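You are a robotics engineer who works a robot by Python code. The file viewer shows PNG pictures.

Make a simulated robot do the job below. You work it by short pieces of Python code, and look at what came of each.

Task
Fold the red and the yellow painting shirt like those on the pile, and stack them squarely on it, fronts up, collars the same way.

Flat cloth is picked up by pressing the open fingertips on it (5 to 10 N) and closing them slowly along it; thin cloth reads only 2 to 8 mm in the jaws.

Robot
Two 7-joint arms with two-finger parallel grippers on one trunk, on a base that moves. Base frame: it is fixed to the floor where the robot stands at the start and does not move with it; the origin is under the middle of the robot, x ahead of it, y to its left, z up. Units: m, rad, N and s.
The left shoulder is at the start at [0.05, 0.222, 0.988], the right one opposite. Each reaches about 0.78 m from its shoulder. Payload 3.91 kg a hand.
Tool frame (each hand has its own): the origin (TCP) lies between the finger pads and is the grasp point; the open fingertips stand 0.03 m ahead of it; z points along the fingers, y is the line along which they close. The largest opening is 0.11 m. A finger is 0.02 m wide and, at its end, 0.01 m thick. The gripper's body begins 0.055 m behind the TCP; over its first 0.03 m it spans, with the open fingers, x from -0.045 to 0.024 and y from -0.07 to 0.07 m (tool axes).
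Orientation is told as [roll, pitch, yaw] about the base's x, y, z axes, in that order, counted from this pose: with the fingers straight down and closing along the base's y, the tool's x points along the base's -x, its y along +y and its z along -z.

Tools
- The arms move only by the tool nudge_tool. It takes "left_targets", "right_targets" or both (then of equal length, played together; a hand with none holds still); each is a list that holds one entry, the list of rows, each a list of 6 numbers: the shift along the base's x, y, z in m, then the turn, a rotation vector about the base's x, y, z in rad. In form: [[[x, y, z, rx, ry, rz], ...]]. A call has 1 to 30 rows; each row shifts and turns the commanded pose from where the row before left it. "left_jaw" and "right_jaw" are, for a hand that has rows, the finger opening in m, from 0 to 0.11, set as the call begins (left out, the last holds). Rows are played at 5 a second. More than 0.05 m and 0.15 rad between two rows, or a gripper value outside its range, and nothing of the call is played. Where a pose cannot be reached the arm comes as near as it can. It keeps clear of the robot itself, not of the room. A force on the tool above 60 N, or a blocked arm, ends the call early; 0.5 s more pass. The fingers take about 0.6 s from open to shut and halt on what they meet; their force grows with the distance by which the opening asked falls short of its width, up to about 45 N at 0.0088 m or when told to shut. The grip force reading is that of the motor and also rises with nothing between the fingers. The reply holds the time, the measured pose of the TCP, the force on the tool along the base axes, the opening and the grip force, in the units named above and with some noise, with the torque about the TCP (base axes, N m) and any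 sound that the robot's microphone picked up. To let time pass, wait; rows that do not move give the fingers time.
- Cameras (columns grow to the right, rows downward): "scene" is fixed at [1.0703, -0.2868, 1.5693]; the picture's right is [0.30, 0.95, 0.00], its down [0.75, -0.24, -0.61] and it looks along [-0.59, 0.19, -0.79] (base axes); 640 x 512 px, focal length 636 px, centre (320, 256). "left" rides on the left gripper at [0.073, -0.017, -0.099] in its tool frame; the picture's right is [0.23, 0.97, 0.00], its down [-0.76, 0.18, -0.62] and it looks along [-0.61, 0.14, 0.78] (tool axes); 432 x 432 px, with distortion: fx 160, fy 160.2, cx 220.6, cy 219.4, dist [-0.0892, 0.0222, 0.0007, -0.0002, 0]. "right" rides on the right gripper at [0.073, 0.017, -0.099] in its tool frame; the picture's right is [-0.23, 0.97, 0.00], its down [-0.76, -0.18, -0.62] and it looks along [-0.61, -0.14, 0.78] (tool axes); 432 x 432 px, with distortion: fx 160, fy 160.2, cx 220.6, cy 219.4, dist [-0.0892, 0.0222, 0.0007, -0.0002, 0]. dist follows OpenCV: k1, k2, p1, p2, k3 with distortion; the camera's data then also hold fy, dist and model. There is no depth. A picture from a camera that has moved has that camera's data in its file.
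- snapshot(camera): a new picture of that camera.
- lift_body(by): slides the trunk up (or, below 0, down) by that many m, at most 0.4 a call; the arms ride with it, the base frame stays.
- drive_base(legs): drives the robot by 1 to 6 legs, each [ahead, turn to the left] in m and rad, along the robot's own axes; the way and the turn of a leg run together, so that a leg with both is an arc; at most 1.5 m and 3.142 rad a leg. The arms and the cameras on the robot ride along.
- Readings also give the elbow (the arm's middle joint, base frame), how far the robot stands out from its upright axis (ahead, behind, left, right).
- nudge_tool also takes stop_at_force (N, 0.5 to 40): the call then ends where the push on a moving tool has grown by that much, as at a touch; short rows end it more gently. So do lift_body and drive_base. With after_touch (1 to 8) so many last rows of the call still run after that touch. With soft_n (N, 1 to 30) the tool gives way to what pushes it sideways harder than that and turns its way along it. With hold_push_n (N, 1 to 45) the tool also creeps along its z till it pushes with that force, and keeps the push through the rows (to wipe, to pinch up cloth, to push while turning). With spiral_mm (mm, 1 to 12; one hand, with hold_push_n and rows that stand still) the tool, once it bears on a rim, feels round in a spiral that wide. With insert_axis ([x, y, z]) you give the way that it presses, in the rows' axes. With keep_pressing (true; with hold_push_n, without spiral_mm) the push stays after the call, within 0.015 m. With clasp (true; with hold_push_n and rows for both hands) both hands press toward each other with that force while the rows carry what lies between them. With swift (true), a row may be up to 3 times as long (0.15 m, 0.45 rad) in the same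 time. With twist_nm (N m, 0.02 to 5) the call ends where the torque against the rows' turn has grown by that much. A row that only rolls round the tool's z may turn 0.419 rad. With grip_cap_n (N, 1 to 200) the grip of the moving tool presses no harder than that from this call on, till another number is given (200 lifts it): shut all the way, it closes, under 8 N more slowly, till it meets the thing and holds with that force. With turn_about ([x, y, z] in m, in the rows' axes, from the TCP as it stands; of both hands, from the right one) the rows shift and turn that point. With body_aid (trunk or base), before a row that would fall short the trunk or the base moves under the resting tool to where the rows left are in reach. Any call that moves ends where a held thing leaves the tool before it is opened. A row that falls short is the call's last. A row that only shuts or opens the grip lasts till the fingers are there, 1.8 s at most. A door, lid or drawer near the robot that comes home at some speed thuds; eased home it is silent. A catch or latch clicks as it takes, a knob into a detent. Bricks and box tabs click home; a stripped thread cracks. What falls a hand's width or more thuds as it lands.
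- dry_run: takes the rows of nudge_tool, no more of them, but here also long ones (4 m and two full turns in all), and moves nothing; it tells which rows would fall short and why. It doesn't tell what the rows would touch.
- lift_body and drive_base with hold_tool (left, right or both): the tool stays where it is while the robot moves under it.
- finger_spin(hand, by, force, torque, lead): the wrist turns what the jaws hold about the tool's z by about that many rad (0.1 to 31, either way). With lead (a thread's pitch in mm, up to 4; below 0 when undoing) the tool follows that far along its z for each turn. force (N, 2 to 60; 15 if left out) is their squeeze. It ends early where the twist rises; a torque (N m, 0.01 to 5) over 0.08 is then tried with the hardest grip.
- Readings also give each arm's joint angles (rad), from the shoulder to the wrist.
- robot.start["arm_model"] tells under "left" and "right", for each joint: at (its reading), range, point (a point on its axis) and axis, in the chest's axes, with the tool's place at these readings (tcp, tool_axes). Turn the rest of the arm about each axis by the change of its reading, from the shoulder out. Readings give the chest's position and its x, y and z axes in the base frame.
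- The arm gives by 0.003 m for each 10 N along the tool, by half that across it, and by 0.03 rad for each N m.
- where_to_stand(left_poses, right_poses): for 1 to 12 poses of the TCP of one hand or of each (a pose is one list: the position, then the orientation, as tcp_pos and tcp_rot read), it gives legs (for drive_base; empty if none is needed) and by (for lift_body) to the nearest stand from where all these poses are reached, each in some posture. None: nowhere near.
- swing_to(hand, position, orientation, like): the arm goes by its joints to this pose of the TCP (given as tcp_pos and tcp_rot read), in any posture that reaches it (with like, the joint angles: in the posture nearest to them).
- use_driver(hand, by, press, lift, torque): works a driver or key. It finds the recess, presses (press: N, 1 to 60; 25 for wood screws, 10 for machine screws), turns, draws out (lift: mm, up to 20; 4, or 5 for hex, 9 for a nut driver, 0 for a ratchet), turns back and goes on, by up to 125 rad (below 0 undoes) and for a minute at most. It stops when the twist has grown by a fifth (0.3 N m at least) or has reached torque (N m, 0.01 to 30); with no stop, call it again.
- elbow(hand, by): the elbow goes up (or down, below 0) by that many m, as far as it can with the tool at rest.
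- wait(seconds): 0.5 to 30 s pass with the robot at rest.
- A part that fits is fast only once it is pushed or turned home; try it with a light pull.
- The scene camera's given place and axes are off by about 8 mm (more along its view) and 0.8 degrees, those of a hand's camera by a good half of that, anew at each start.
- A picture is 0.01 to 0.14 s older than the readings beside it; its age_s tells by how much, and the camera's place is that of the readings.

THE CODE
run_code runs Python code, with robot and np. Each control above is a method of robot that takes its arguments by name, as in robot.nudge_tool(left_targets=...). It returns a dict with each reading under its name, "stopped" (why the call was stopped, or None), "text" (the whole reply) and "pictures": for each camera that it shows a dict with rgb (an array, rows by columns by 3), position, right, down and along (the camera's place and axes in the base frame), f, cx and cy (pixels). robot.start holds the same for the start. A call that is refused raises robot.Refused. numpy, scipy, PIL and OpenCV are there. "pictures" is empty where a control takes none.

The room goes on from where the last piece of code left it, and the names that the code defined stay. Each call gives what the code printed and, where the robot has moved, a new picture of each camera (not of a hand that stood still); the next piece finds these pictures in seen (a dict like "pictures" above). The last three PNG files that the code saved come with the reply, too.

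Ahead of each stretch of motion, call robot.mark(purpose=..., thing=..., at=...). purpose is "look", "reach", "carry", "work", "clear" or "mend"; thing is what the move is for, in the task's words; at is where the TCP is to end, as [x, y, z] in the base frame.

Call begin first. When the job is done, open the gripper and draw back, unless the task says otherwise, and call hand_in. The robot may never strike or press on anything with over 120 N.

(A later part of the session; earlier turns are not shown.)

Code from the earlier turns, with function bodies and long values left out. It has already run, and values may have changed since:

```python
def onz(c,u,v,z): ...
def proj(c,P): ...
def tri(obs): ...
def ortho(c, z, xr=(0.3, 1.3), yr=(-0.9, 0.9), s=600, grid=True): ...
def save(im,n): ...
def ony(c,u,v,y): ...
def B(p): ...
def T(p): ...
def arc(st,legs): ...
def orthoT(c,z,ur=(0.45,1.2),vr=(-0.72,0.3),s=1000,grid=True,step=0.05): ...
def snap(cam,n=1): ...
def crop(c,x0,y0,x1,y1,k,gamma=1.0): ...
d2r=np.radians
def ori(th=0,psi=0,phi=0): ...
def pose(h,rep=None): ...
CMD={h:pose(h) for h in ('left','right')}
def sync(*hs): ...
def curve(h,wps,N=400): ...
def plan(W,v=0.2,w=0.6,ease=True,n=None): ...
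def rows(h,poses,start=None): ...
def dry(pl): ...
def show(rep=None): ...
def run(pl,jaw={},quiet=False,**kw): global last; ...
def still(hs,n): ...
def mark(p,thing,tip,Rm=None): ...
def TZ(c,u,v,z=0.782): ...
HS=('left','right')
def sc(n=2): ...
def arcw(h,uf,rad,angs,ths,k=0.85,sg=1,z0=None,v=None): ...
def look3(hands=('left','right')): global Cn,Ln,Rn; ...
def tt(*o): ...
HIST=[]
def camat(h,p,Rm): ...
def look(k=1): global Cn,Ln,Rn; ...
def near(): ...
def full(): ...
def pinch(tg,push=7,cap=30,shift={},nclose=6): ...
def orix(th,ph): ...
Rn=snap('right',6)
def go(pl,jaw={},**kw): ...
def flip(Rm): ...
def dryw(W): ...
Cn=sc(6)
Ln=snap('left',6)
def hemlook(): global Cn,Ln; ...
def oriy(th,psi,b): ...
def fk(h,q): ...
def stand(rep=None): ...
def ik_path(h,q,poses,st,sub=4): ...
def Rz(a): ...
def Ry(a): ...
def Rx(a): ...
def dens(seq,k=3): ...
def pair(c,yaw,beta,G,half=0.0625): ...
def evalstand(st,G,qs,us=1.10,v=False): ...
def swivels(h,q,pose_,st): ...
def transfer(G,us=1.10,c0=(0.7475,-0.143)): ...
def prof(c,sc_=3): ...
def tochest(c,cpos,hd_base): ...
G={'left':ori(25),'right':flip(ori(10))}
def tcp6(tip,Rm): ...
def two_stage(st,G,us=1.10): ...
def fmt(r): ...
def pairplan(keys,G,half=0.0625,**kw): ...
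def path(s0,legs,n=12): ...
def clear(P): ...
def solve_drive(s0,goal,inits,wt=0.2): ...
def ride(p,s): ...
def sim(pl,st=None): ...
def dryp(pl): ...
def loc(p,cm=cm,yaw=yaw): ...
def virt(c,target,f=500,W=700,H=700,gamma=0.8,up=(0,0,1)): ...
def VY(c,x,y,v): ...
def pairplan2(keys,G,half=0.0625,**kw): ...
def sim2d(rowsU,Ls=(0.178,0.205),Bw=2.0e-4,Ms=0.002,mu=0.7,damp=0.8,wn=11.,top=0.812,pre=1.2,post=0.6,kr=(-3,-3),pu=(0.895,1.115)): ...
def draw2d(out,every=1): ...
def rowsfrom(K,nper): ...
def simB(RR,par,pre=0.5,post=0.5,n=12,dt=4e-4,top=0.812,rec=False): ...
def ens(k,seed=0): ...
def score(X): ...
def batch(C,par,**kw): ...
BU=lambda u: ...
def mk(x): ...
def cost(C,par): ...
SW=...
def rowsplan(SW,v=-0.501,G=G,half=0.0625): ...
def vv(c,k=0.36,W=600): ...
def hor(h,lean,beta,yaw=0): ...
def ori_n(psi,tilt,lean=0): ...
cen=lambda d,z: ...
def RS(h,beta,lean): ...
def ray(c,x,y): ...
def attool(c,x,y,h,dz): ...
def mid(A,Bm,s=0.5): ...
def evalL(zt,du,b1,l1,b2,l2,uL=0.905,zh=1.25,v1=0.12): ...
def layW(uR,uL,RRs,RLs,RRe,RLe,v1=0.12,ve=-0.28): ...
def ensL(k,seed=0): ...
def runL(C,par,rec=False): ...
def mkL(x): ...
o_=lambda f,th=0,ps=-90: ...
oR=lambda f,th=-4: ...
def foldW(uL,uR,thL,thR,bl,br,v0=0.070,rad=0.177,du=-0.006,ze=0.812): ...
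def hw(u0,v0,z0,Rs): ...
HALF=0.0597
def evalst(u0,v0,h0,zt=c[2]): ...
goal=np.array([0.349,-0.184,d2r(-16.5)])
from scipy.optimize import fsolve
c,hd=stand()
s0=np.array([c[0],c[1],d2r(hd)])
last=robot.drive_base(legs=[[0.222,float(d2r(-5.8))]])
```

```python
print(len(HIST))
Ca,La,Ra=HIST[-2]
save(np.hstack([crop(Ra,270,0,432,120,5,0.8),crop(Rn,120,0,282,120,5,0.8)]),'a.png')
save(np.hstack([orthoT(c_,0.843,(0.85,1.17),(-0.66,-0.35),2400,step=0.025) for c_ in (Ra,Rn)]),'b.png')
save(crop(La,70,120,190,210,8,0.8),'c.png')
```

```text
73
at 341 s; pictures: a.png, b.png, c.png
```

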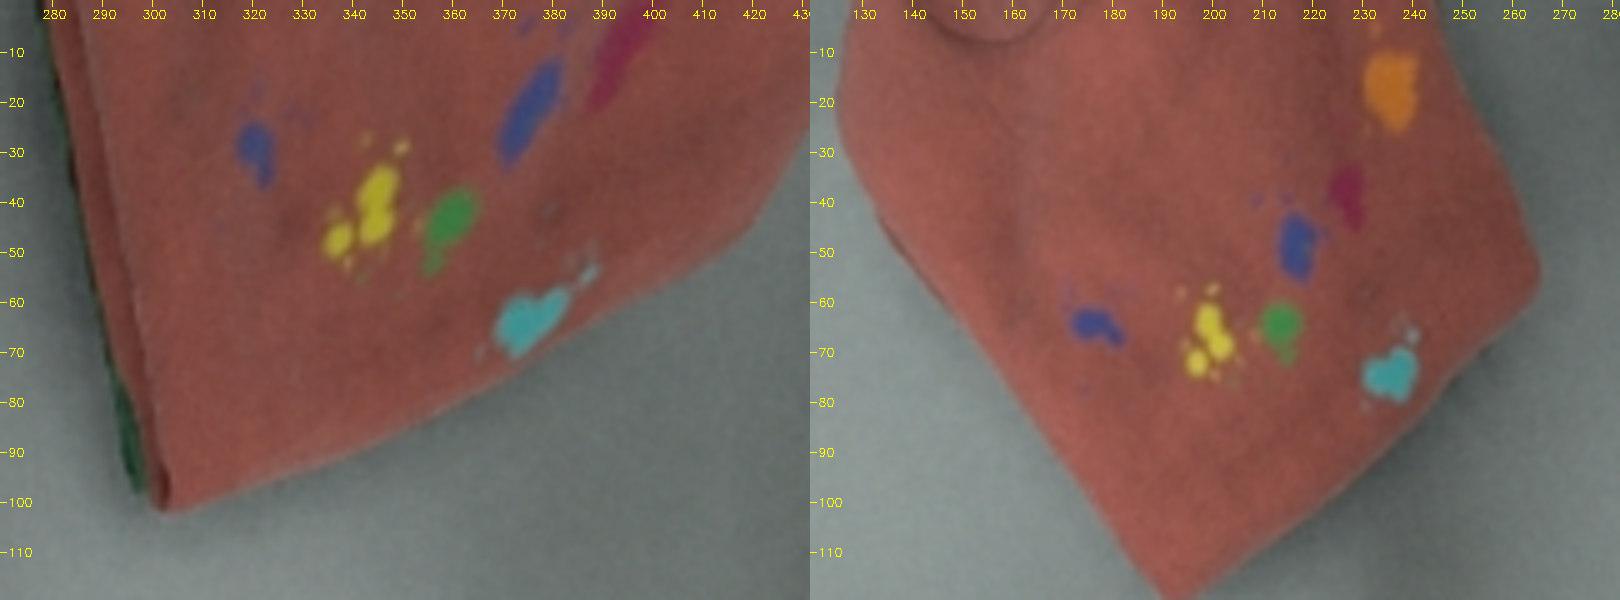

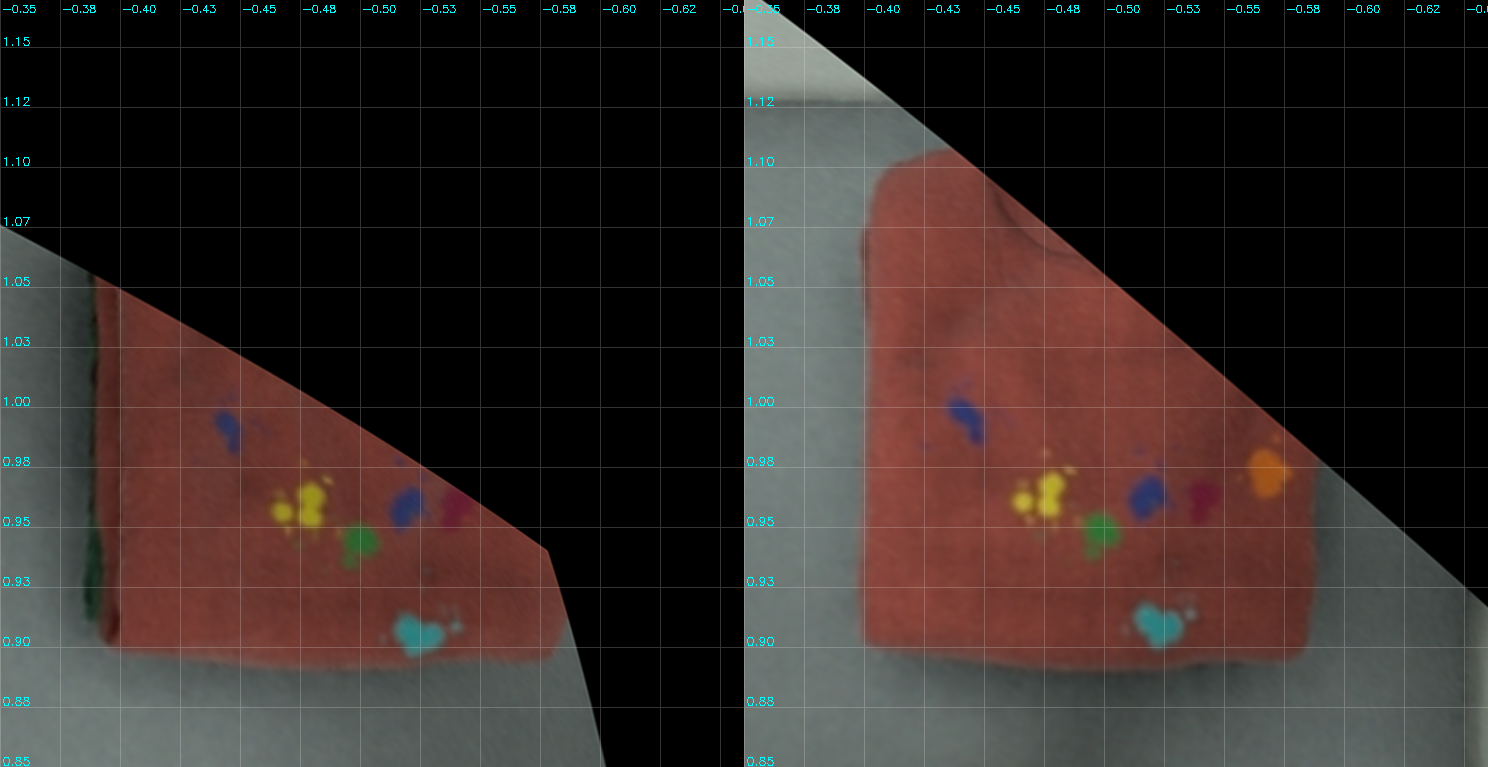

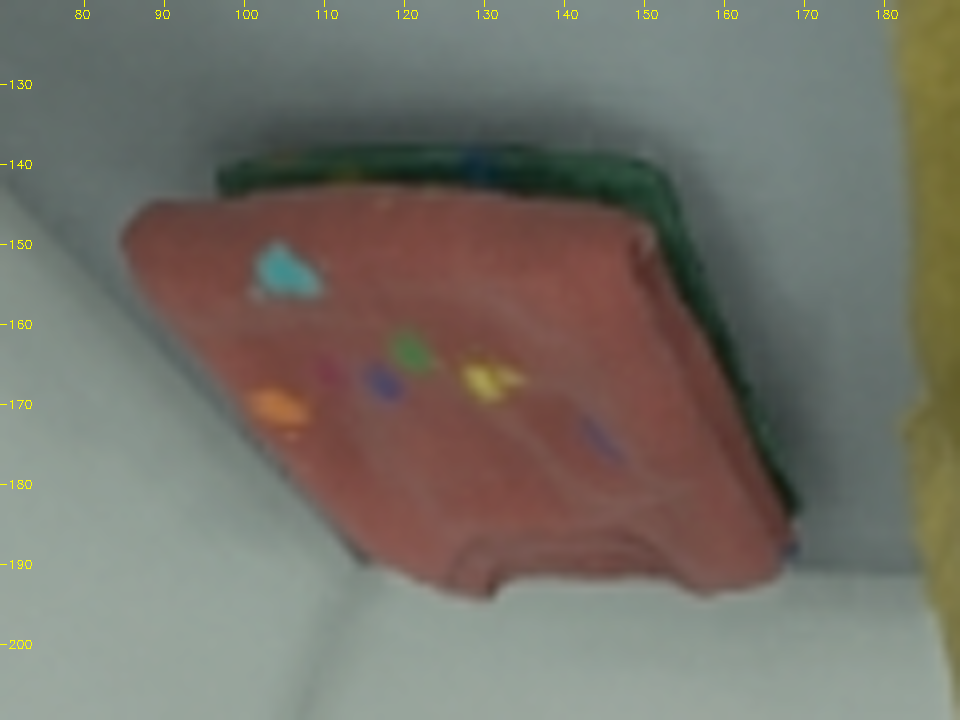

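```python
for nm,a_,b_,c_ in [('teal',(375,63.5),(236,74.5),(105,153.5)),('green',(360,42.5),(214,64.5),(120.8,163.8)),('yellow dot',(337.5,47.5),(197,72),(133.5,166.7)),('blue1',(320.5,28),(176,64.3),(144,174.5)),('blue2',(375.5,22),(217,49),(117.2,167.5))]:
    print(nm,tt((Ra,*a_),(Rn,*b_)),tt((Rn,*b_),(La,*c_)))
print('orange',tt((Rn,236,17),(La,104.5,170.3)))
cm=(CMD['left'][0]+CMD['right'][0])/2; d=CMD['right'][0]-CMD['left'][0]; yw=np.degrees(np.arctan2(d[1],d[0])); print(cm,yw,np.linalg.norm(d))
def loc2(p,cm=cm,yw=yw): return (Rz(-yw)@(np.array(p)-cm)).round(3)
p=tt((Cn,134,496),(Rn,259,145)); print('hem far',p,loc2(p[0] if isinstance(p,tuple) else p))
cma=np.array([0.8003,-0.210,1.0966])
for nm,a_,b_ in [('hem far',(362,490),(259,145)),('chest far',(410,497),(229,145))]:
    p=tt((Ca,*a_),(Ra,*b_)); print(nm,p,loc2(p[0] if isinstance(p,tuple) else p,cma,-13))
for nm,a_,b_ in [('hem near',(326,357),(190,85))]:
    p=tt((Ca,*a_),(La,*b_)); print(nm,p,loc2(p[0] if isinstance(p,tuple) else p,cma,-13))
pl=pairplan([([0.85,-0.445,1.093],-58,13),([0.93,-0.497,1.077],-90,23)],G,HALF,v=0.16,w=0.5); o=sim(pl); print(np.array([x[1][1] for x in o['right']]).round(3)); print(dryp(pl)[:300])
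```

```text
teal (array([ 0.907 , -0.5219,  0.8465]), [0.0014, 0.0014]) (array([ 0.9075, -0.5222,  0.8495]), [0.0002, 0.0002])
green (array([ 0.9461, -0.4988,  0.8473]), [0.001, 0.001]) (array([ 0.9471, -0.4991,  0.8476]), [0.0001, 0.0001])
yellow dot (array([ 0.9572, -0.4658,  0.8489]), [0.0017, 0.0017]) (array([ 0.9599, -0.4663,  0.8464]), [0.0002, 0.0002])
blue1 (array([ 0.9931, -0.4425,  0.8496]), [0.0012, 0.0012]) (array([ 0.9922, -0.4443,  0.8499]), [0.0022, 0.0022])
blue2 (array([ 0.9589, -0.5168,  0.8489]), [0.0016, 0.0016]) (array([ 0.9603, -0.5173,  0.8495]), [0.0, 0.0])
orange (array([ 0.971 , -0.5666,  0.8501]), [0.0007, 0.0007])
[ 0.73531648 -0.39864771  1.09618998] -25.69287805153562 0.11839035370408896
hem far (array([ 0.7857, -0.4844,  0.9347]), [0.0012, 0.0012]) [ 0.083 -0.055 -0.161]
hem far (array([ 0.87  , -0.2801,  0.9445]), [0.0007, 0.0007]) [ 0.084 -0.053 -0.152]
chest far (array([ 0.8879, -0.2327,  0.9146]), [0.0, 0.0]) [ 0.09  -0.002 -0.182]
hem near (array([ 0.7182, -0.248 ,  0.9305]), [0.0034, 0.0034]) [-0.071 -0.055 -0.166]
left max err 0.0002 elbow v min -0.12 z min 1.17 q end [ 1.88 -0.19 -1.4   0.55  1.55 -1.31 -0.63]
right max err 0.0003 elbow v min -0.586 z min 1.188 q end [ 1.97  0.35 -1.66  0.79 -1.59  1.51  1.78]
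[-0.586 -0.583 -0.579 -0.575 -0.57  -0.566 -0.563 -0.561 -0.559 -0.557 -0.556 -0.555 -0.555]
every row is in reach
at 343 s; pictures: scene
```

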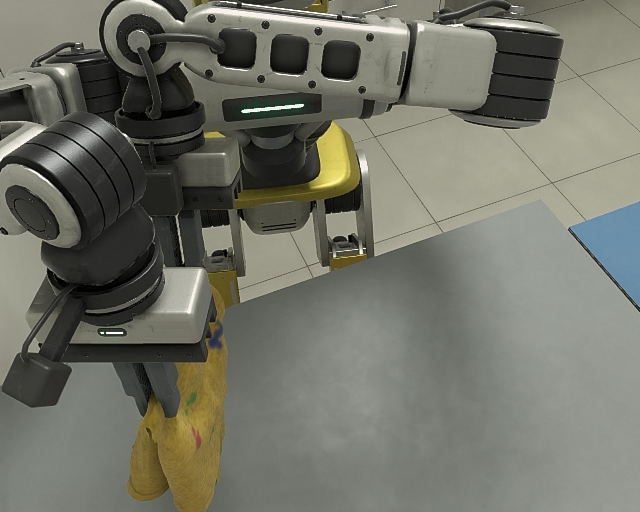

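```python
DZ=0.029; VP=-0.498
pl=pairplan([([0.85,-0.445,1.093],-58,13),([0.93,VP,1.05+DZ],-90,23)],G,HALF,v=0.16,w=0.5)
mark('carry','yellow painting shirt',*pair([0.922,VP,0.862],-90,22,G,HALF)['left'])
go(pl)
look();L3=snap('left',4);R3=snap('right',4)
save(np.hstack([crop(L3,150,50,290,220,6,0.7),crop(R3,150,90,290,260,6,0.7)]),'a.png')
save(np.hstack([virt(L3,[0.96,-0.46,0.95],600),virt(R3,[0.96,-0.54,0.95],600)]),'b.png')
```

```text
left tip [ 0.9303 -0.4383  1.0789] err [ 0.3 -0.  -0.1] rot err 0.004 F [0.8 0.  0.2] gap 0.0065 grip 28.7 elb [ 0.693 -0.123  1.169] q [ 1.88 -0.21 -1.36  0.52  1.52 -1.32 -0.64]
right tip [ 0.9305 -0.558   1.0789] err [ 0.5 -0.3 -0.1] rot err 0.005 F [-0.5  1.6 -1. ] gap 0.0065 grip 28.6 elb [ 0.574 -0.555  1.187] q [ 1.96  0.35 -1.64  0.79 -1.6   1.51  1.77]
t 345.8 chest [ 0.346 -0.18   1.078] stopped: None ["left joints allow a turn about the tool's z of: [2.269, -3.665]", "right joints allow a turn about the tool's z of: [1.222, -4.712]", 'stops so far: 1']
at 347 s; pictures: scene, right, left, a.png, b.png
```

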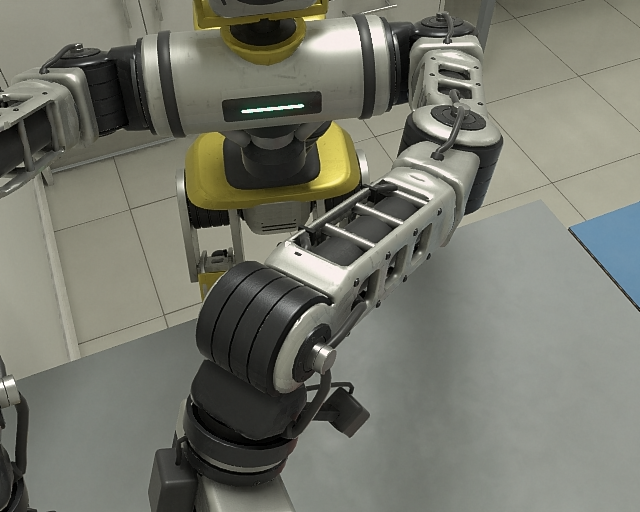

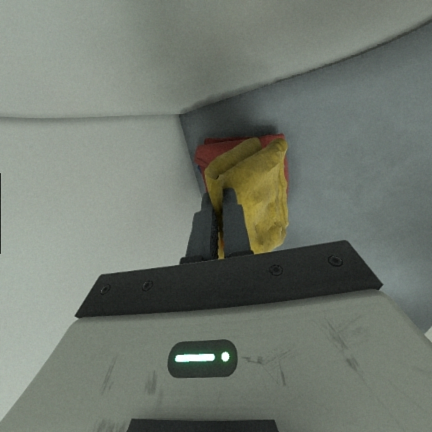

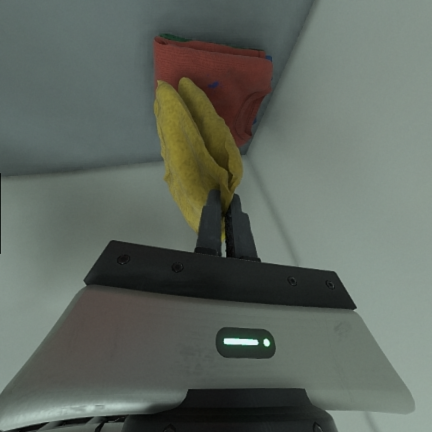

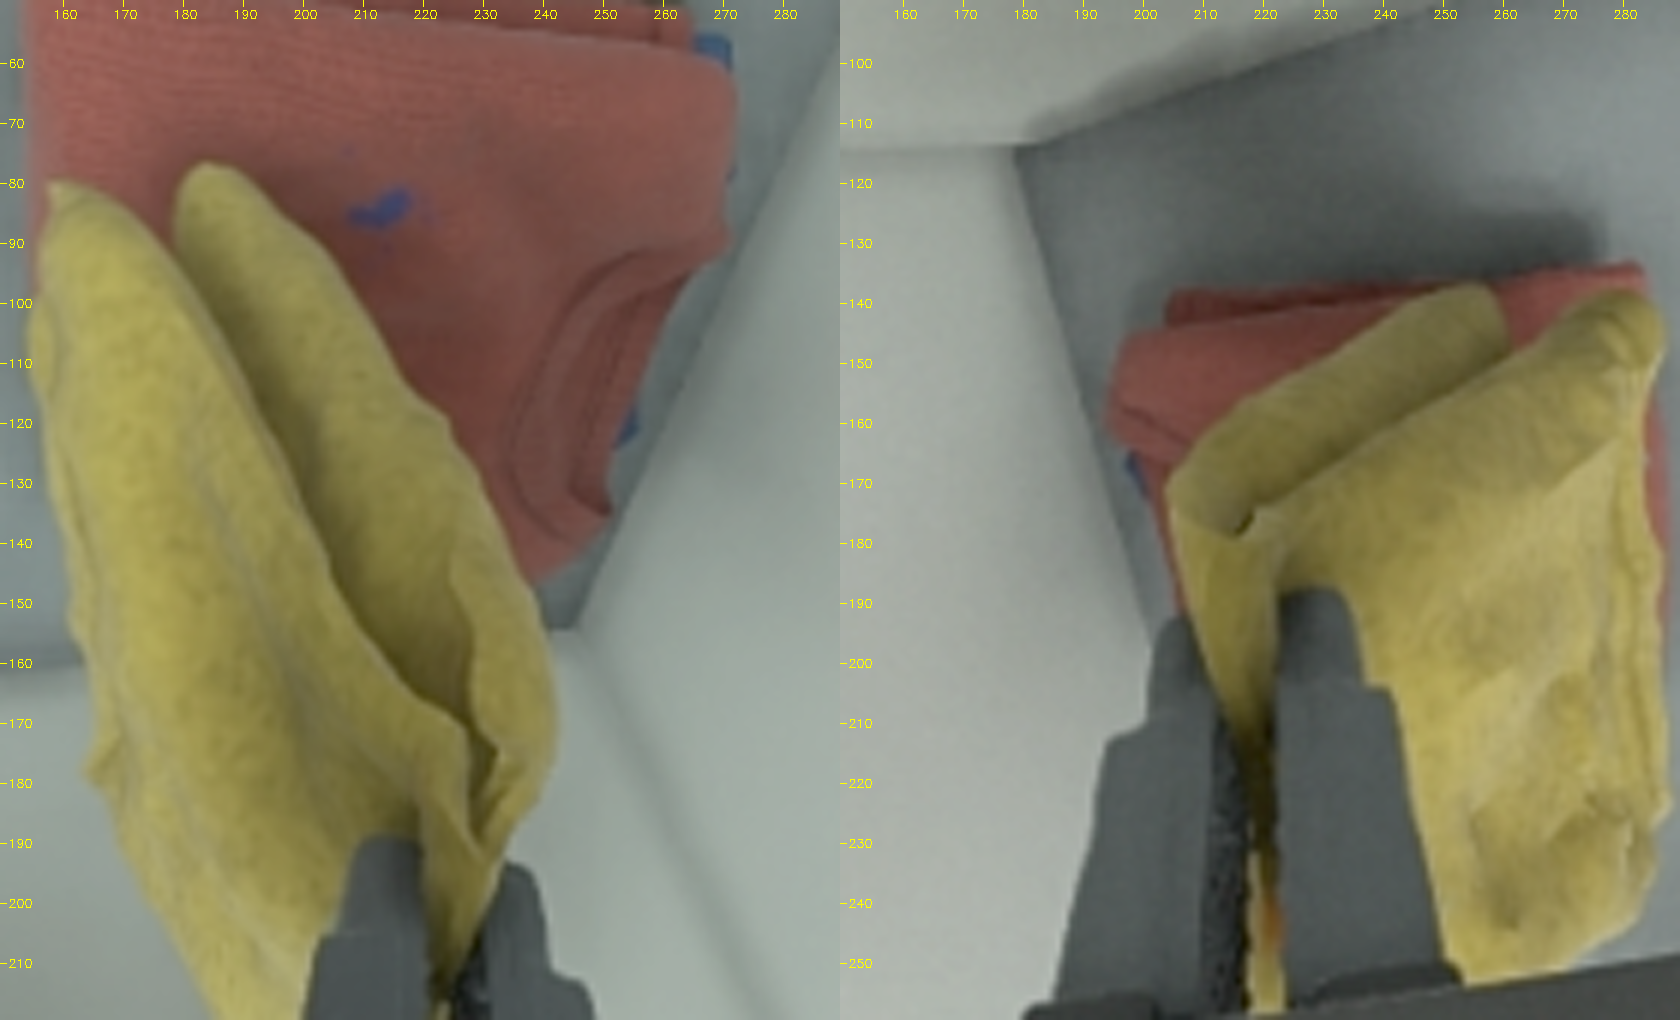

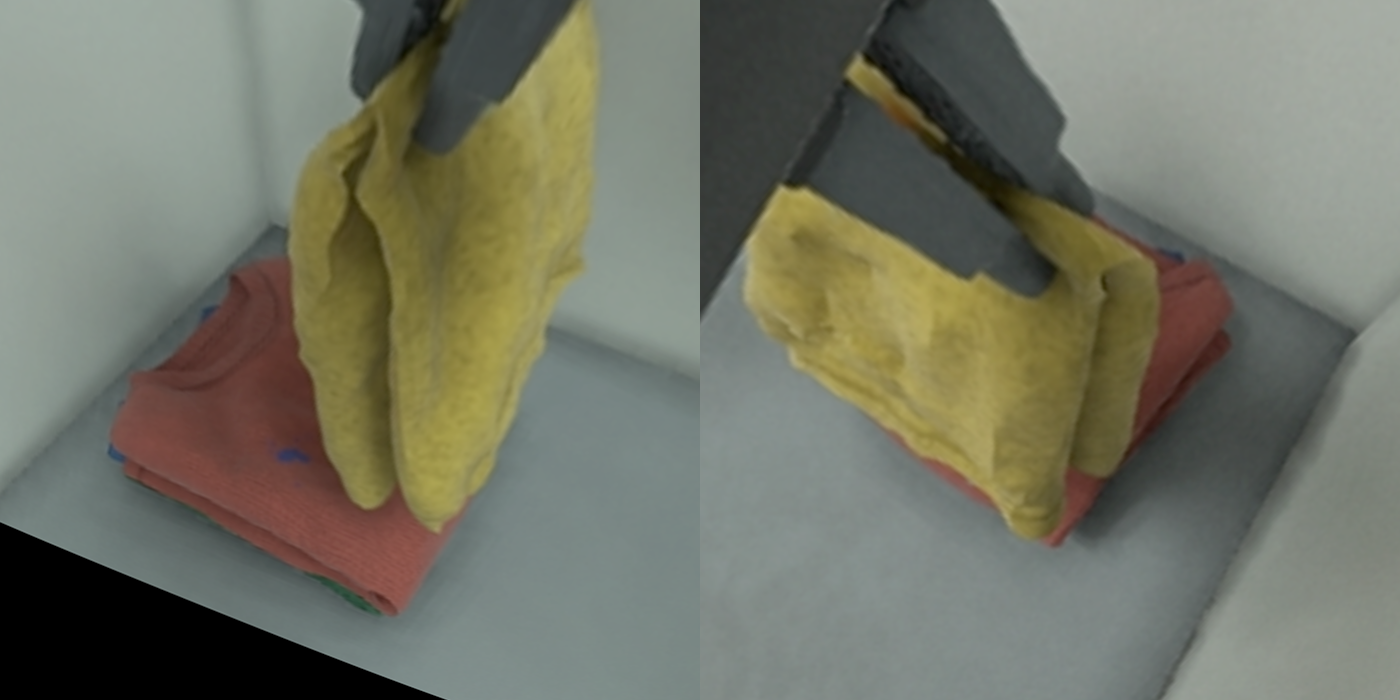

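```python
import time
print('yellow hem L',VY(L3,160,80,VP+0.078),'shoulder L',VY(L3,185,77,VP+0.083),'hem R',VY(R3,283,140,VP-0.08),'shoulder R',VY(R3,256,138,VP-0.088))
def ensY(k,seed=0):
    r=np.random.default_rng(seed);U=lambda a,b:a+(b-a)*(r.permutation(k)+.5)/k
    return dict(Lh=U(0.163,0.185),Lc=U(0.183,0.206),Bw=np.exp(U(np.log(4e-5),np.log(3e-4))),Ms=U(0.0006,0.0025),mu=U(0.4,0.9),damp=U(0.4,3.0),kr=U(-6,-1.5),wn=U(9,22))
def cand(dz,dz2=0,du=0,sw=SW): return [(0.93,1.079,23)]+[(u+du*(i in (1,2)),z+dz+dz2*(i>=2),(a+b)/2) for i,(u,z,a,b) in enumerate(sw)]+[(0.935,0.84+dz,24),(0.925,0.828+dz,21)]
t0=time.time()
C=[cand(0.029),cand(0.022),cand(0.036),cand(0.029,-0.01),cand(0.029,0.01),cand(0.029,0,0.006)]
sh,scs,X,_=batch(C,ensY(32,5),top=0.843,post=0.4)
for a_,b_,x in zip(sh,scs,X.reshape(len(C),32,*X.shape[1:])):
    print('hem slack',np.percentile(a_*1000,[50,75,90,100]).round(),'chest slack',np.percentile(b_*1000,[50,75,90,100]).round(),'tip u',np.percentile(x[:,1,-1,0],[0,10,50,100]).round(3))
print(time.time()-t0)
SWy=[(u,z+DZ,a,b) for u,z,a,b in SW]
pl=rowsplan(SWy,v=VP,half=HALF)
dn={h:dens([CMD[h]]+pl[h],4)[1:] for h in HS}
o=sim(dn);print(np.array([x[1][1] for x in o['right']]).round(3))
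for h in HS:
    Q=np.array([last[h+'_joint angles']]+[x[0] for x in o[h]][3::4]);print(h,np.abs(np.diff(Q,axis=0)).max(1).round(2)*5)
    rw=rows(h,pl[h]);print(np.linalg.norm(rw[:,:3],axis=1).round(3),np.linalg.norm(rw[:,3:],axis=1).round(3))
print(dryp(dn))
```

```text
yellow hem L [ 0.899 -0.42   0.912] shoulder L [ 0.93  -0.415  0.912] hem R [ 0.895 -0.578  0.899] shoulder R [ 0.952 -0.586  0.852]
hem slack [0. 0. 1. 1.] chest slack [ 7. 11. 31. 39.] tip u [1.103 1.107 1.123 1.135]
hem slack [ 0.  0.  1. 11.] chest slack [13. 26. 35. 48.] tip u [1.092 1.101 1.117 1.131]
hem slack [ 1.  2.  2. 33.] chest slack [10. 15. 19. 44.] tip u [1.094 1.114 1.121 1.133]
hem slack [0. 1. 1. 7.] chest slack [16. 25. 33. 47.] tip u [1.095 1.105 1.118 1.133]
hem slack [ 0.  0.  1. 33.] chest slack [ 7. 14. 17. 20.] tip u [1.114 1.116 1.123 1.133]
hem slack [0. 1. 1. 1.] chest slack [ 7. 20. 29. 48.] tip u [1.094 1.108 1.121 1.132]
2.610717296600342
left max err 0.0003 elbow v min -0.121 z min 1.07 q end [ 1.54 -0.06 -1.61  0.87  1.29 -0.94 -0.4 ]
right max err 0.0003 elbow v min -0.587 z min 1.101 q end [ 1.67  0.45 -1.78  1.02 -1.73  1.12  2.  ]
[-0.555 -0.555 -0.554 -0.552 -0.56  -0.564 -0.565 -0.563 -0.565 -0.567 -0.569 -0.57  -0.577 -0.582 -0.585 -0.586 -0.587 -0.587 -0.587 -0.586 -0.586 -0.585 -0.585 -0.585]
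left [1.45 2.   0.7  1.3  0.85 0.2 ]
[0.065 0.068 0.049 0.087 0.057 0.022] [0.367 0.419 0.017 0.367 0.244 0.07 ]
right [1.8  2.6  0.6  1.55 0.9  0.2 ]
[0.065 0.067 0.049 0.085 0.056 0.022] [0.332 0.419 0.017 0.384 0.244 0.07 ]
every row is in reach
at 347 s; pictures: scene
```

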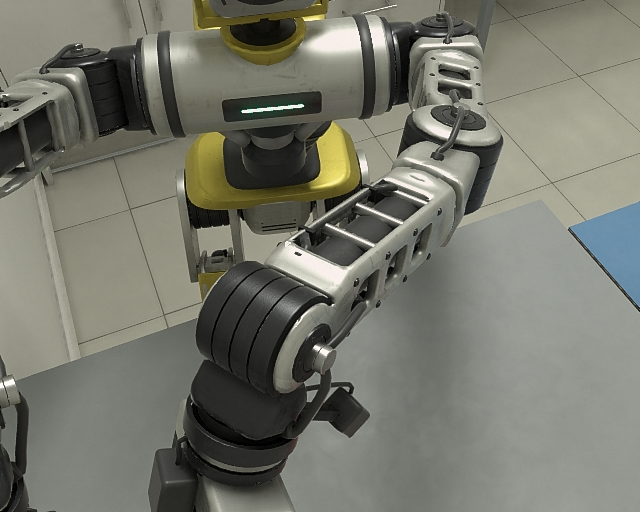

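```python
def mkY(x):
    r=[(0.93,1.079),(x[0],x[1]),(x[2],x[3]),(x[4],x[5]),(x[6],x[7]),(x[8],x[9]),(x[10],x[11]),(0.935,0.872),(0.925,0.862)]
    return [(u,z,float(BU(u))) for u,z in r]
base=np.array([[u,z+0.029+0.008*(i>=2)] for i,(u,z,a,b) in enumerate(SW)]).ravel()
lo_=base-np.array([0.02,0.02,0.02,0.02,0.03,0.03,0.03,0.03,0.02,0.02,0.012,0.01]);hi_=base+np.array([0.002,0.015,0.005,0.025,0.008,0.025,0.03,0.03,0.03,0.03,0.02,0.02])
def costY(C,par,top):
    sh,scs,X,_=batch(C,par,post=0.4,top=top);k=len(par['mu'])
    tipu=X[:,1,-1,0].reshape(-1,k)
    c=(np.maximum(scs-0.008,0)*1.5+sh+0.5*np.maximum(1.113-tipu,0)).mean(1)
    reg=np.array([np.sum(np.linalg.norm(np.diff(np.array(r)[:,:2],axis=0),axis=1)**2)+50*np.sum(np.maximum(np.abs(np.diff(np.array(r)[:,2]))-24.5,0))*1e-3 for r in C])
    return c+0.1*reg,sh,scs
rg=np.random.default_rng(1);m_=base.copy();sg=np.full(12,0.007);t0=time.time()
for it in range(5):
    xs=np.clip(m_+sg*rg.standard_normal((20,12)),lo_,hi_);xs[0]=m_
    cc=sum(costY([mkY(x) for x in xs],ensY(12,2*it+j+1),tp)[0] for j,tp in enumerate((0.84,0.85)))/2
    e=xs[np.argsort(cc)[:5]];m_=e.mean(0);sg=0.5*sg+0.5*e.std(0)+0.0005
    print(it,cc[0].round(4),np.sort(cc)[:3].round(4),round(time.time()-t0))
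print(np.array(mkY(m_)).round(3))
for tp in (0.838,0.845,0.852):
    c_,sh,scs=costY([mkY(base),mkY(m_)],ensY(48,99),tp)
    for a_,b_ in zip(sh,scs): print(tp,'hem',np.percentile(a_*1000,[50,75,90,100]).round(),'chest',np.percentile(b_*1000,[50,75,90,100]).round())
```

```text
0 0.0074 [0.0074 0.0084 0.0087] 6
1 0.01 [0.0091 0.0094 0.01  ] 12
2 0.0109 [0.0067 0.0069 0.0073] 18
3 0.0103 [0.0082 0.0086 0.0089] 24
4 0.0075 [0.0047 0.0059 0.0062] 31
[[ 0.93   1.079 22.   ]
 [ 0.999  1.085 42.689]
 [ 1.065  1.071 64.643]
 [ 1.068  1.031 65.806]
 [ 1.002  0.96  43.798]
 [ 0.951  0.912 27.527]
 [ 0.943  0.888 25.386]
 [ 0.935  0.872 23.333]
 [ 0.925  0.862 20.667]]
0.838 hem [1. 2. 4. 8.] chest [ 7. 12. 16. 20.]
0.838 hem [ 2.  5.  8. 28.] chest [ 4.  9. 15. 18.]
0.845 hem [0. 0. 1. 2.] chest [ 8. 15. 18. 32.]
0.845 hem [ 0.  0.  1. 33.] chest [ 5. 11. 17. 35.]
0.852 hem [ 0.  0.  1. 40.] chest [12. 20. 34. 53.]
0.852 hem [ 0.  0.  0. 29.] chest [11. 16. 24. 56.]
at 347 s; pictures: none, as the robot has not moved
```

```python
SWy=[(1.001,1.087,44,42),(1.068,1.070,67,65),(1.068,1.029,67,65),(1.003,0.958,46,43),(0.956,0.910,31,28),(0.946,0.888,27,24)]
pl=rowsplan(SWy,v=VP,half=HALF)
dn={h:dens([CMD[h]]+pl[h],4)[1:] for h in HS}
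o=sim(dn); t_=dryp(dn); print(t_)
assert 'every row is in reach' in t_
mark('carry','yellow painting shirt',*pl['left'][-1])
run(pl,swift=True)
look(); save(np.hstack([virt(Ln,[1.03,-0.48,0.86],600),virt(Rn,[1.03,-0.52,0.86],600)]),'a.png')
save(np.hstack([orthoT(c_,0.858,(0.88,1.17),(-0.63,-0.37),2400,step=0.025) for c_ in (Ln,Rn)]),'b.png')
```

```text
left max err 0.0003 elbow v min -0.12 z min 1.074 q end [ 1.56 -0.06 -1.6   0.87  1.31 -0.96 -0.41]
right max err 0.0003 elbow v min -0.588 z min 1.105 q end [ 1.68  0.45 -1.78  1.01 -1.72  1.16  1.98]
every row is in reach
left tip [ 0.9468 -0.4381  0.8882] err [0.8 0.2 0.2] rot err 0.005 F [ 1.6 -0.4  1.3] gap 0.0065 grip 28.5 elb [ 0.727 -0.086  1.078] q [ 1.57 -0.06 -1.64  0.87  1.34 -0.94 -0.4 ]
right tip [ 0.9458 -0.558   0.8881] err [-0.2 -0.3  0.1] rot err 0.005 F [ 0.   1.4 -1.1] gap 0.0065 grip 28.8 elb [ 0.576 -0.587  1.089] q [ 1.61  0.46 -1.63  1.02 -1.83  1.22  1.97]
t 348.8 chest [ 0.346 -0.179  1.079] stopped: None ["left joints allow a turn about the tool's z of: [2.618, -3.491]", "right joints allow a turn about the tool's z of: [1.047, -4.887]", 'stops so far: 1']
at 349 s; pictures: scene, right, left, a.png, b.png
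```

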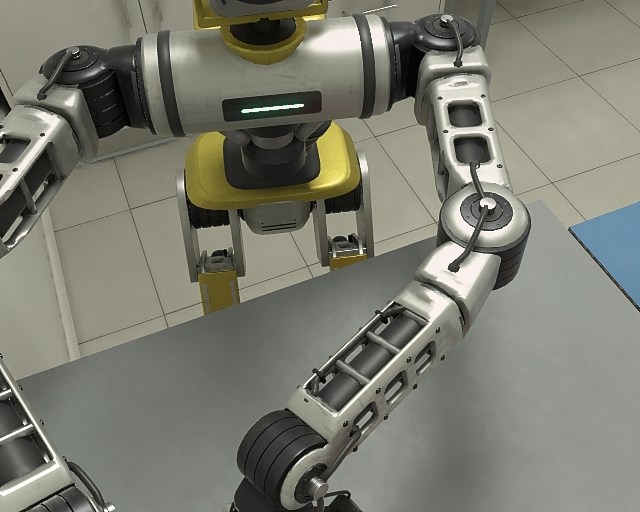

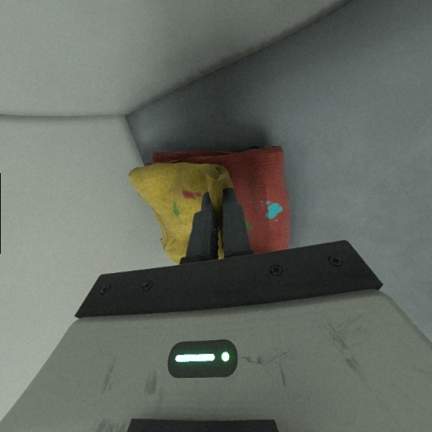

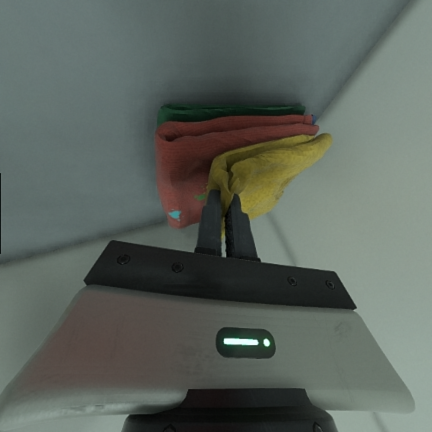

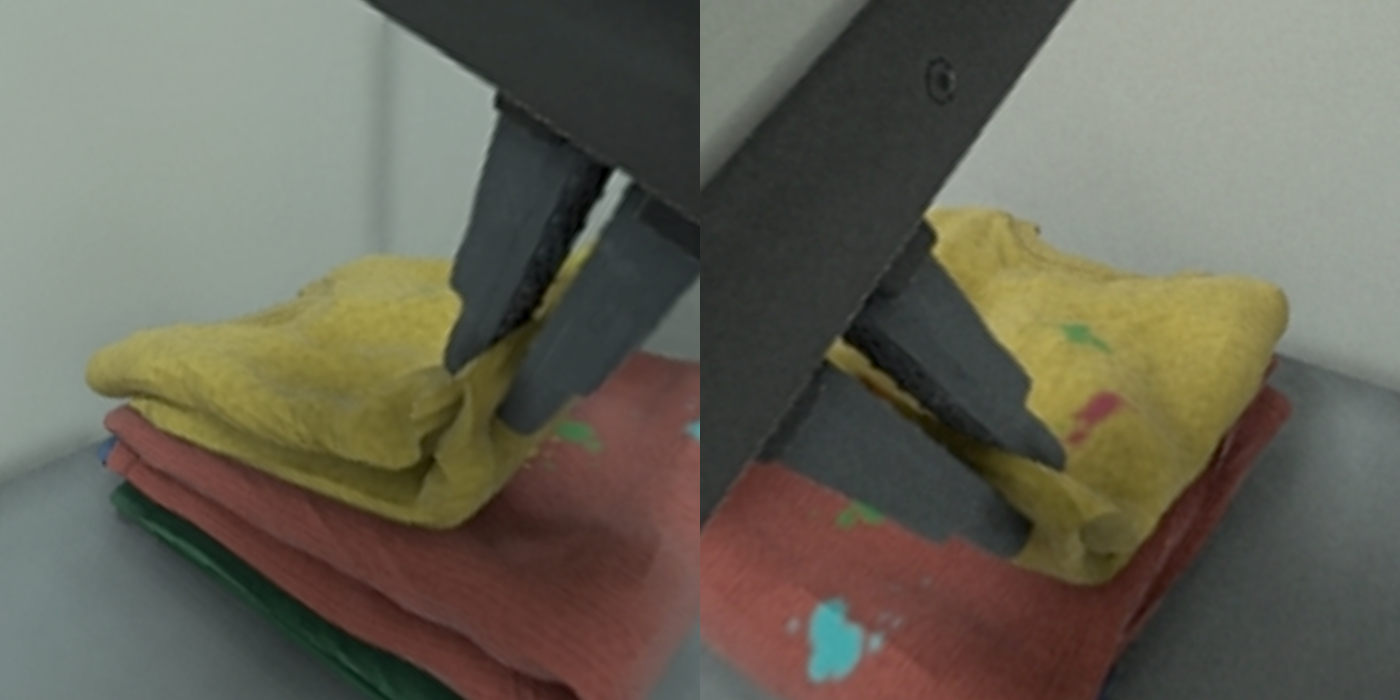

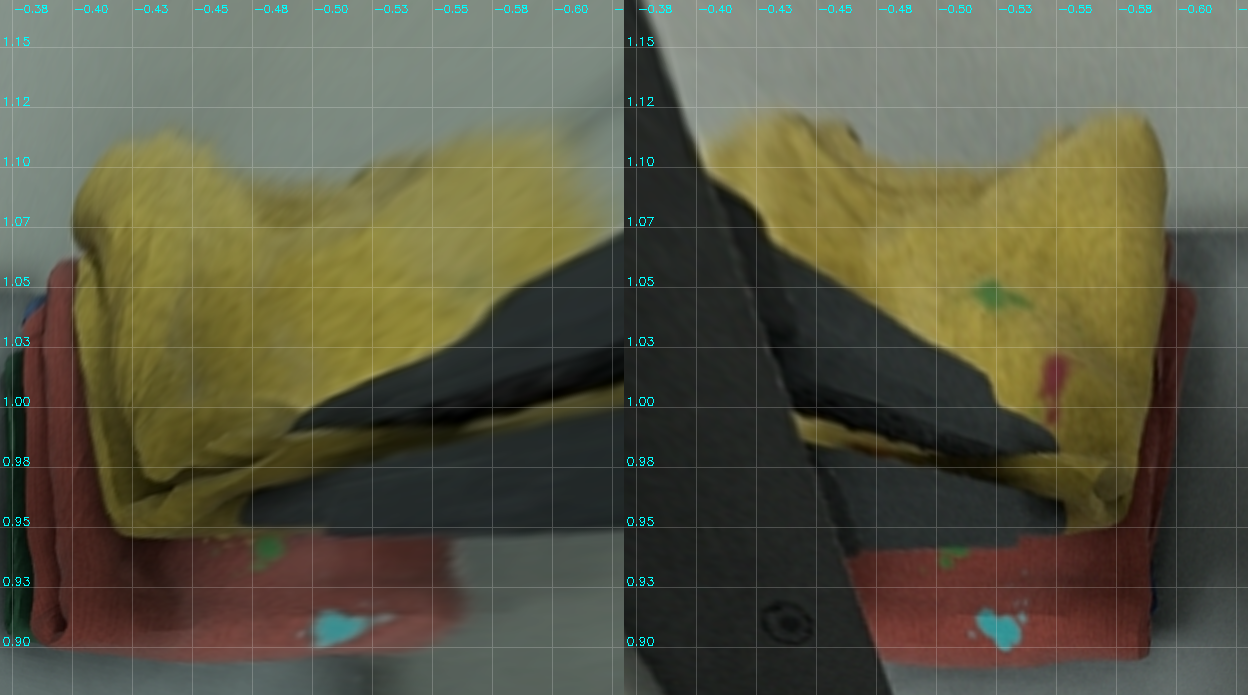

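```python
L3=snap('left',6);R3=snap('right',6)
save(np.hstack([crop(L3,250,95,345,225,8,0.7),crop(R3,120,140,215,270,8,0.7)]),'a.png')
save(np.hstack([virt(L3,[1.07,-0.46,0.865],1100),virt(R3,[1.09,-0.50,0.865],1100)]),'b.png')
print('shoulder L',VY(L3,331,137,-0.415),'hem L',VY(L3,317,137,-0.418),'red shoulder',VY(L3,318,128,-0.405),'blue',VY(L3,316,120,-0.41))
print('shoulder R',VY(R3,129,173,-0.583),'red sh',VY(R3,153,154,-0.588))
# the same stage of the red shirt, for comparison
for i,(C_,L_,R_) in enumerate(HIST):
    p=T(L_['position'])
    if p[1]<-0.25 and p[0]>0.8: print(i,p.round(3))
```

```text
shoulder L [ 1.115 -0.415  0.849] hem L [ 1.095 -0.418  0.844] red shoulder [ 1.083 -0.405  0.844] blue [ 1.104 -0.41   0.821]
shoulder R [ 1.221 -0.583  0.792] red sh [ 8.659 -0.588 -5.738]
38 [ 1.002 -0.318  1.032]
39 [ 0.96  -0.318  0.965]
40 [ 0.898 -0.317  0.921]
41 [ 0.877 -0.317  1.048]
42 [ 0.88  -0.317  1.121]
43 [ 0.893 -0.318  0.918]
44 [ 0.865 -0.318  0.905]
45 [ 0.827 -0.312  1.014]
46 [ 0.872 -0.315  0.894]
73 [ 0.881 -0.318  1.151]
74 [ 0.892 -0.317  0.956]
at 349 s; pictures: a.png, b.png
```

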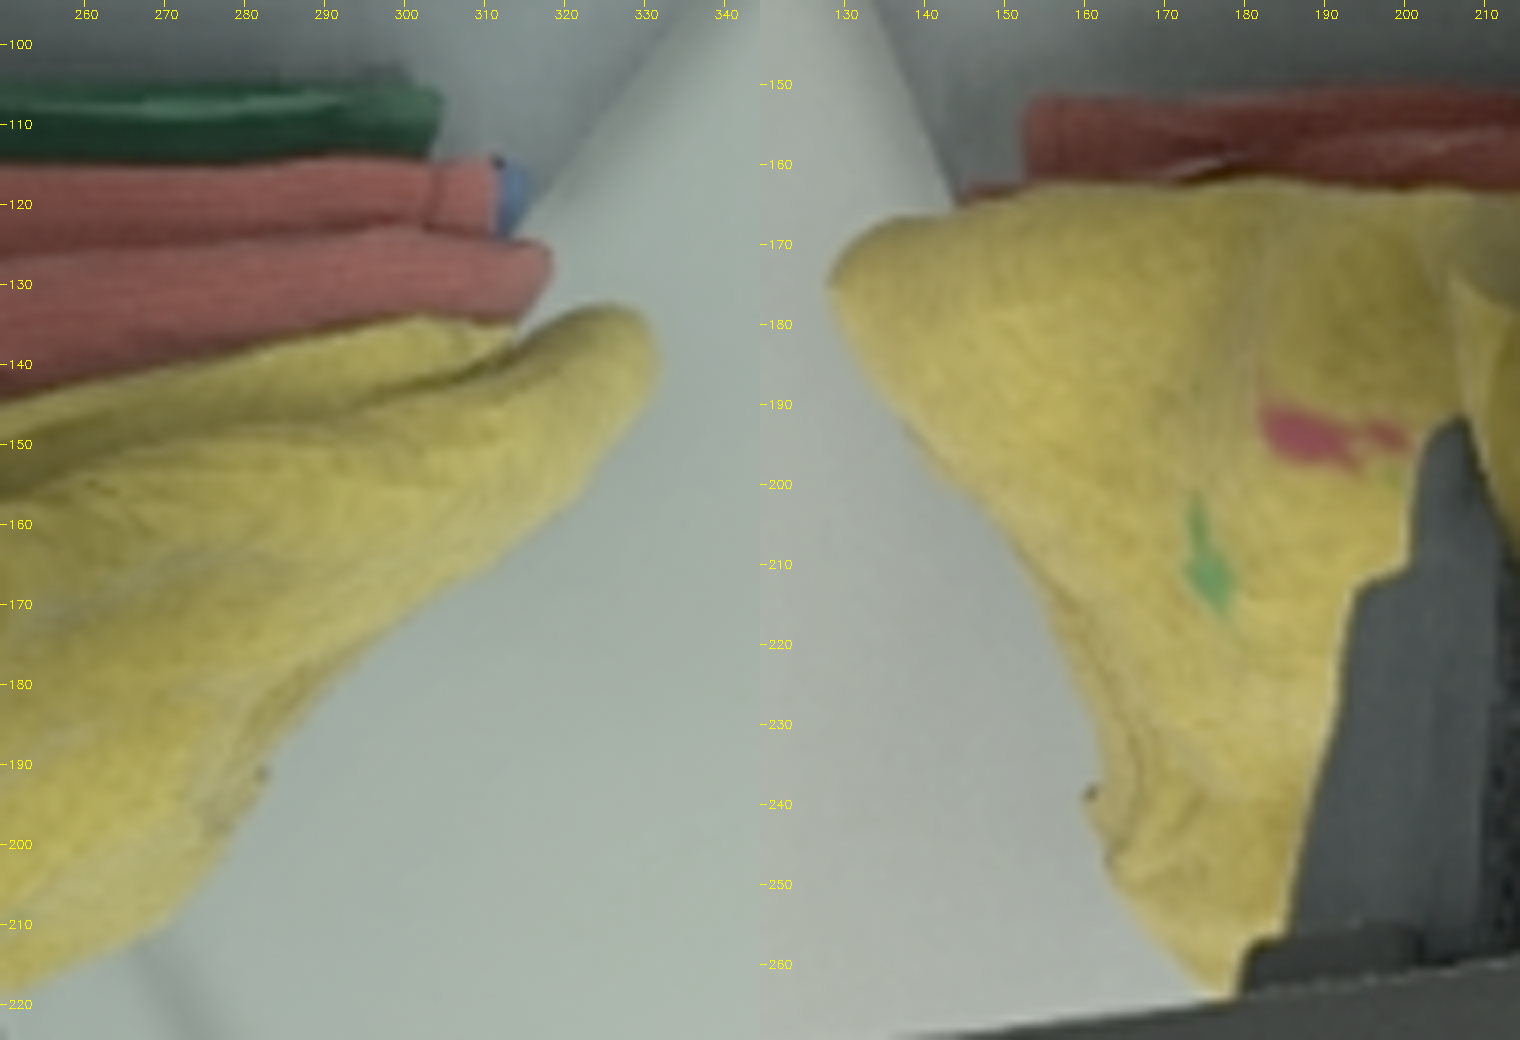

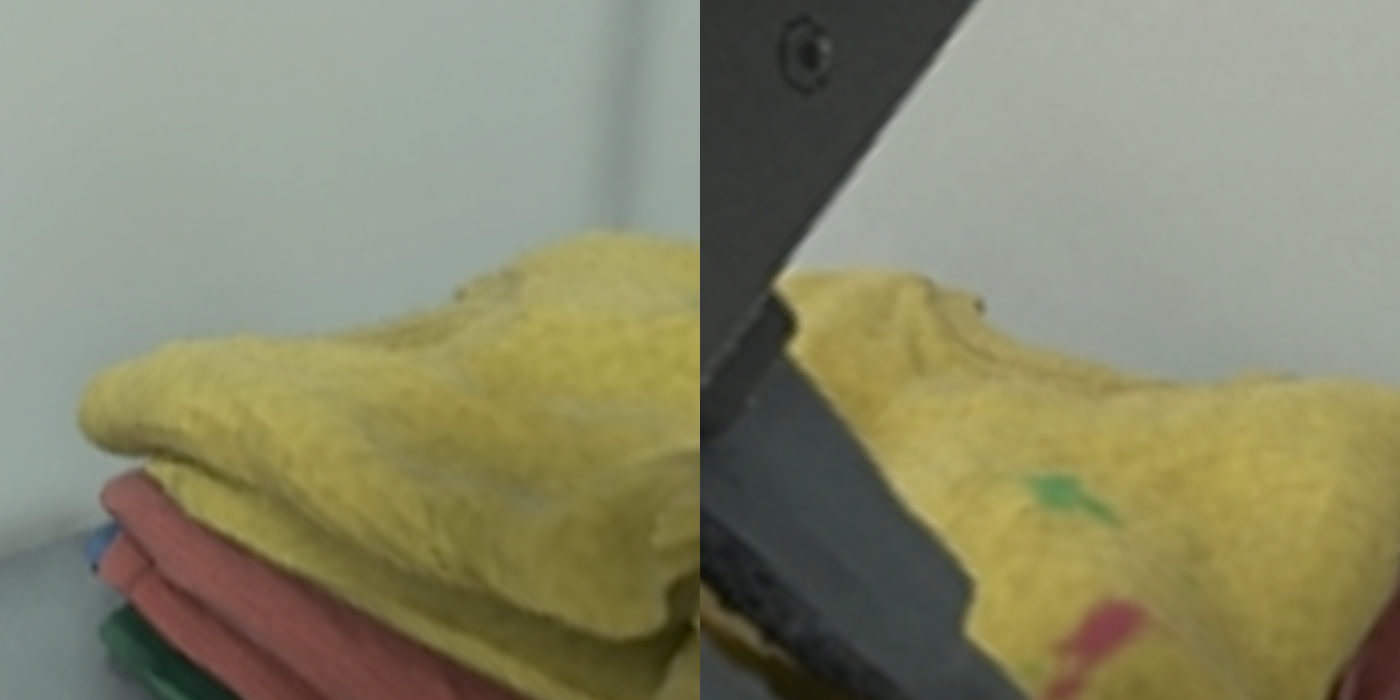

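```python
keys=[([0.931,VP,0.873],-90,24,21),([0.917,VP,0.863],-90,21,18)]
pl=pairplan2(keys,G,HALF,v=0.05,w=0.4); o=sim(pl)
mark('carry','yellow painting shirt',*pl['left'][-1])
go(pl)
look(); save(np.hstack([virt(Ln,[1.0,-0.48,0.85],600),virt(Rn,[1.0,-0.52,0.85],600)]),'a.png')
save(np.hstack([orthoT(c_,0.858,(0.86,1.17),(-0.63,-0.37),2400,step=0.025) for c_ in (Ln,Rn)]),'b.png')
save(np.hstack([crop(Ln,170,95,370,235,4,0.7),crop(Rn,90,130,290,270,4,0.7)]),'c.png')
```

```text
left max err 0.0001 elbow v min -0.086 z min 1.067 q end [ 1.54 -0.04 -1.63  0.93  1.38 -0.98 -0.36]
right max err 0.0001 elbow v min -0.594 z min 1.083 q end [ 1.59  0.49 -1.65  1.07 -1.8   1.29  1.97]
left tip [ 0.9178 -0.438   0.8633] err [0.8 0.3 0.3] rot err 0.001 F [ 2.2 -0.4  1.9] gap 0.0065 grip 28.4 elb [ 0.729 -0.082  1.066] q [ 1.53 -0.04 -1.62  0.93  1.37 -0.98 -0.37]
right tip [ 0.9174 -0.5575  0.8627] err [ 0.4  0.2 -0.3] rot err 0.004 F [1.5 1.6 0.1] gap 0.0065 grip 28.5 elb [ 0.572 -0.593  1.083] q [ 1.59  0.48 -1.65  1.07 -1.8   1.29  1.97]
t 350.2 chest [ 0.346 -0.179  1.079] stopped: None ["left joints allow a turn about the tool's z of: [2.618, -3.491]", "right joints allow a turn about the tool's z of: [1.047, -4.887]", 'stops so far: 1']
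at 351 s; pictures: scene, right, left, a.png, b.png, c.png
```

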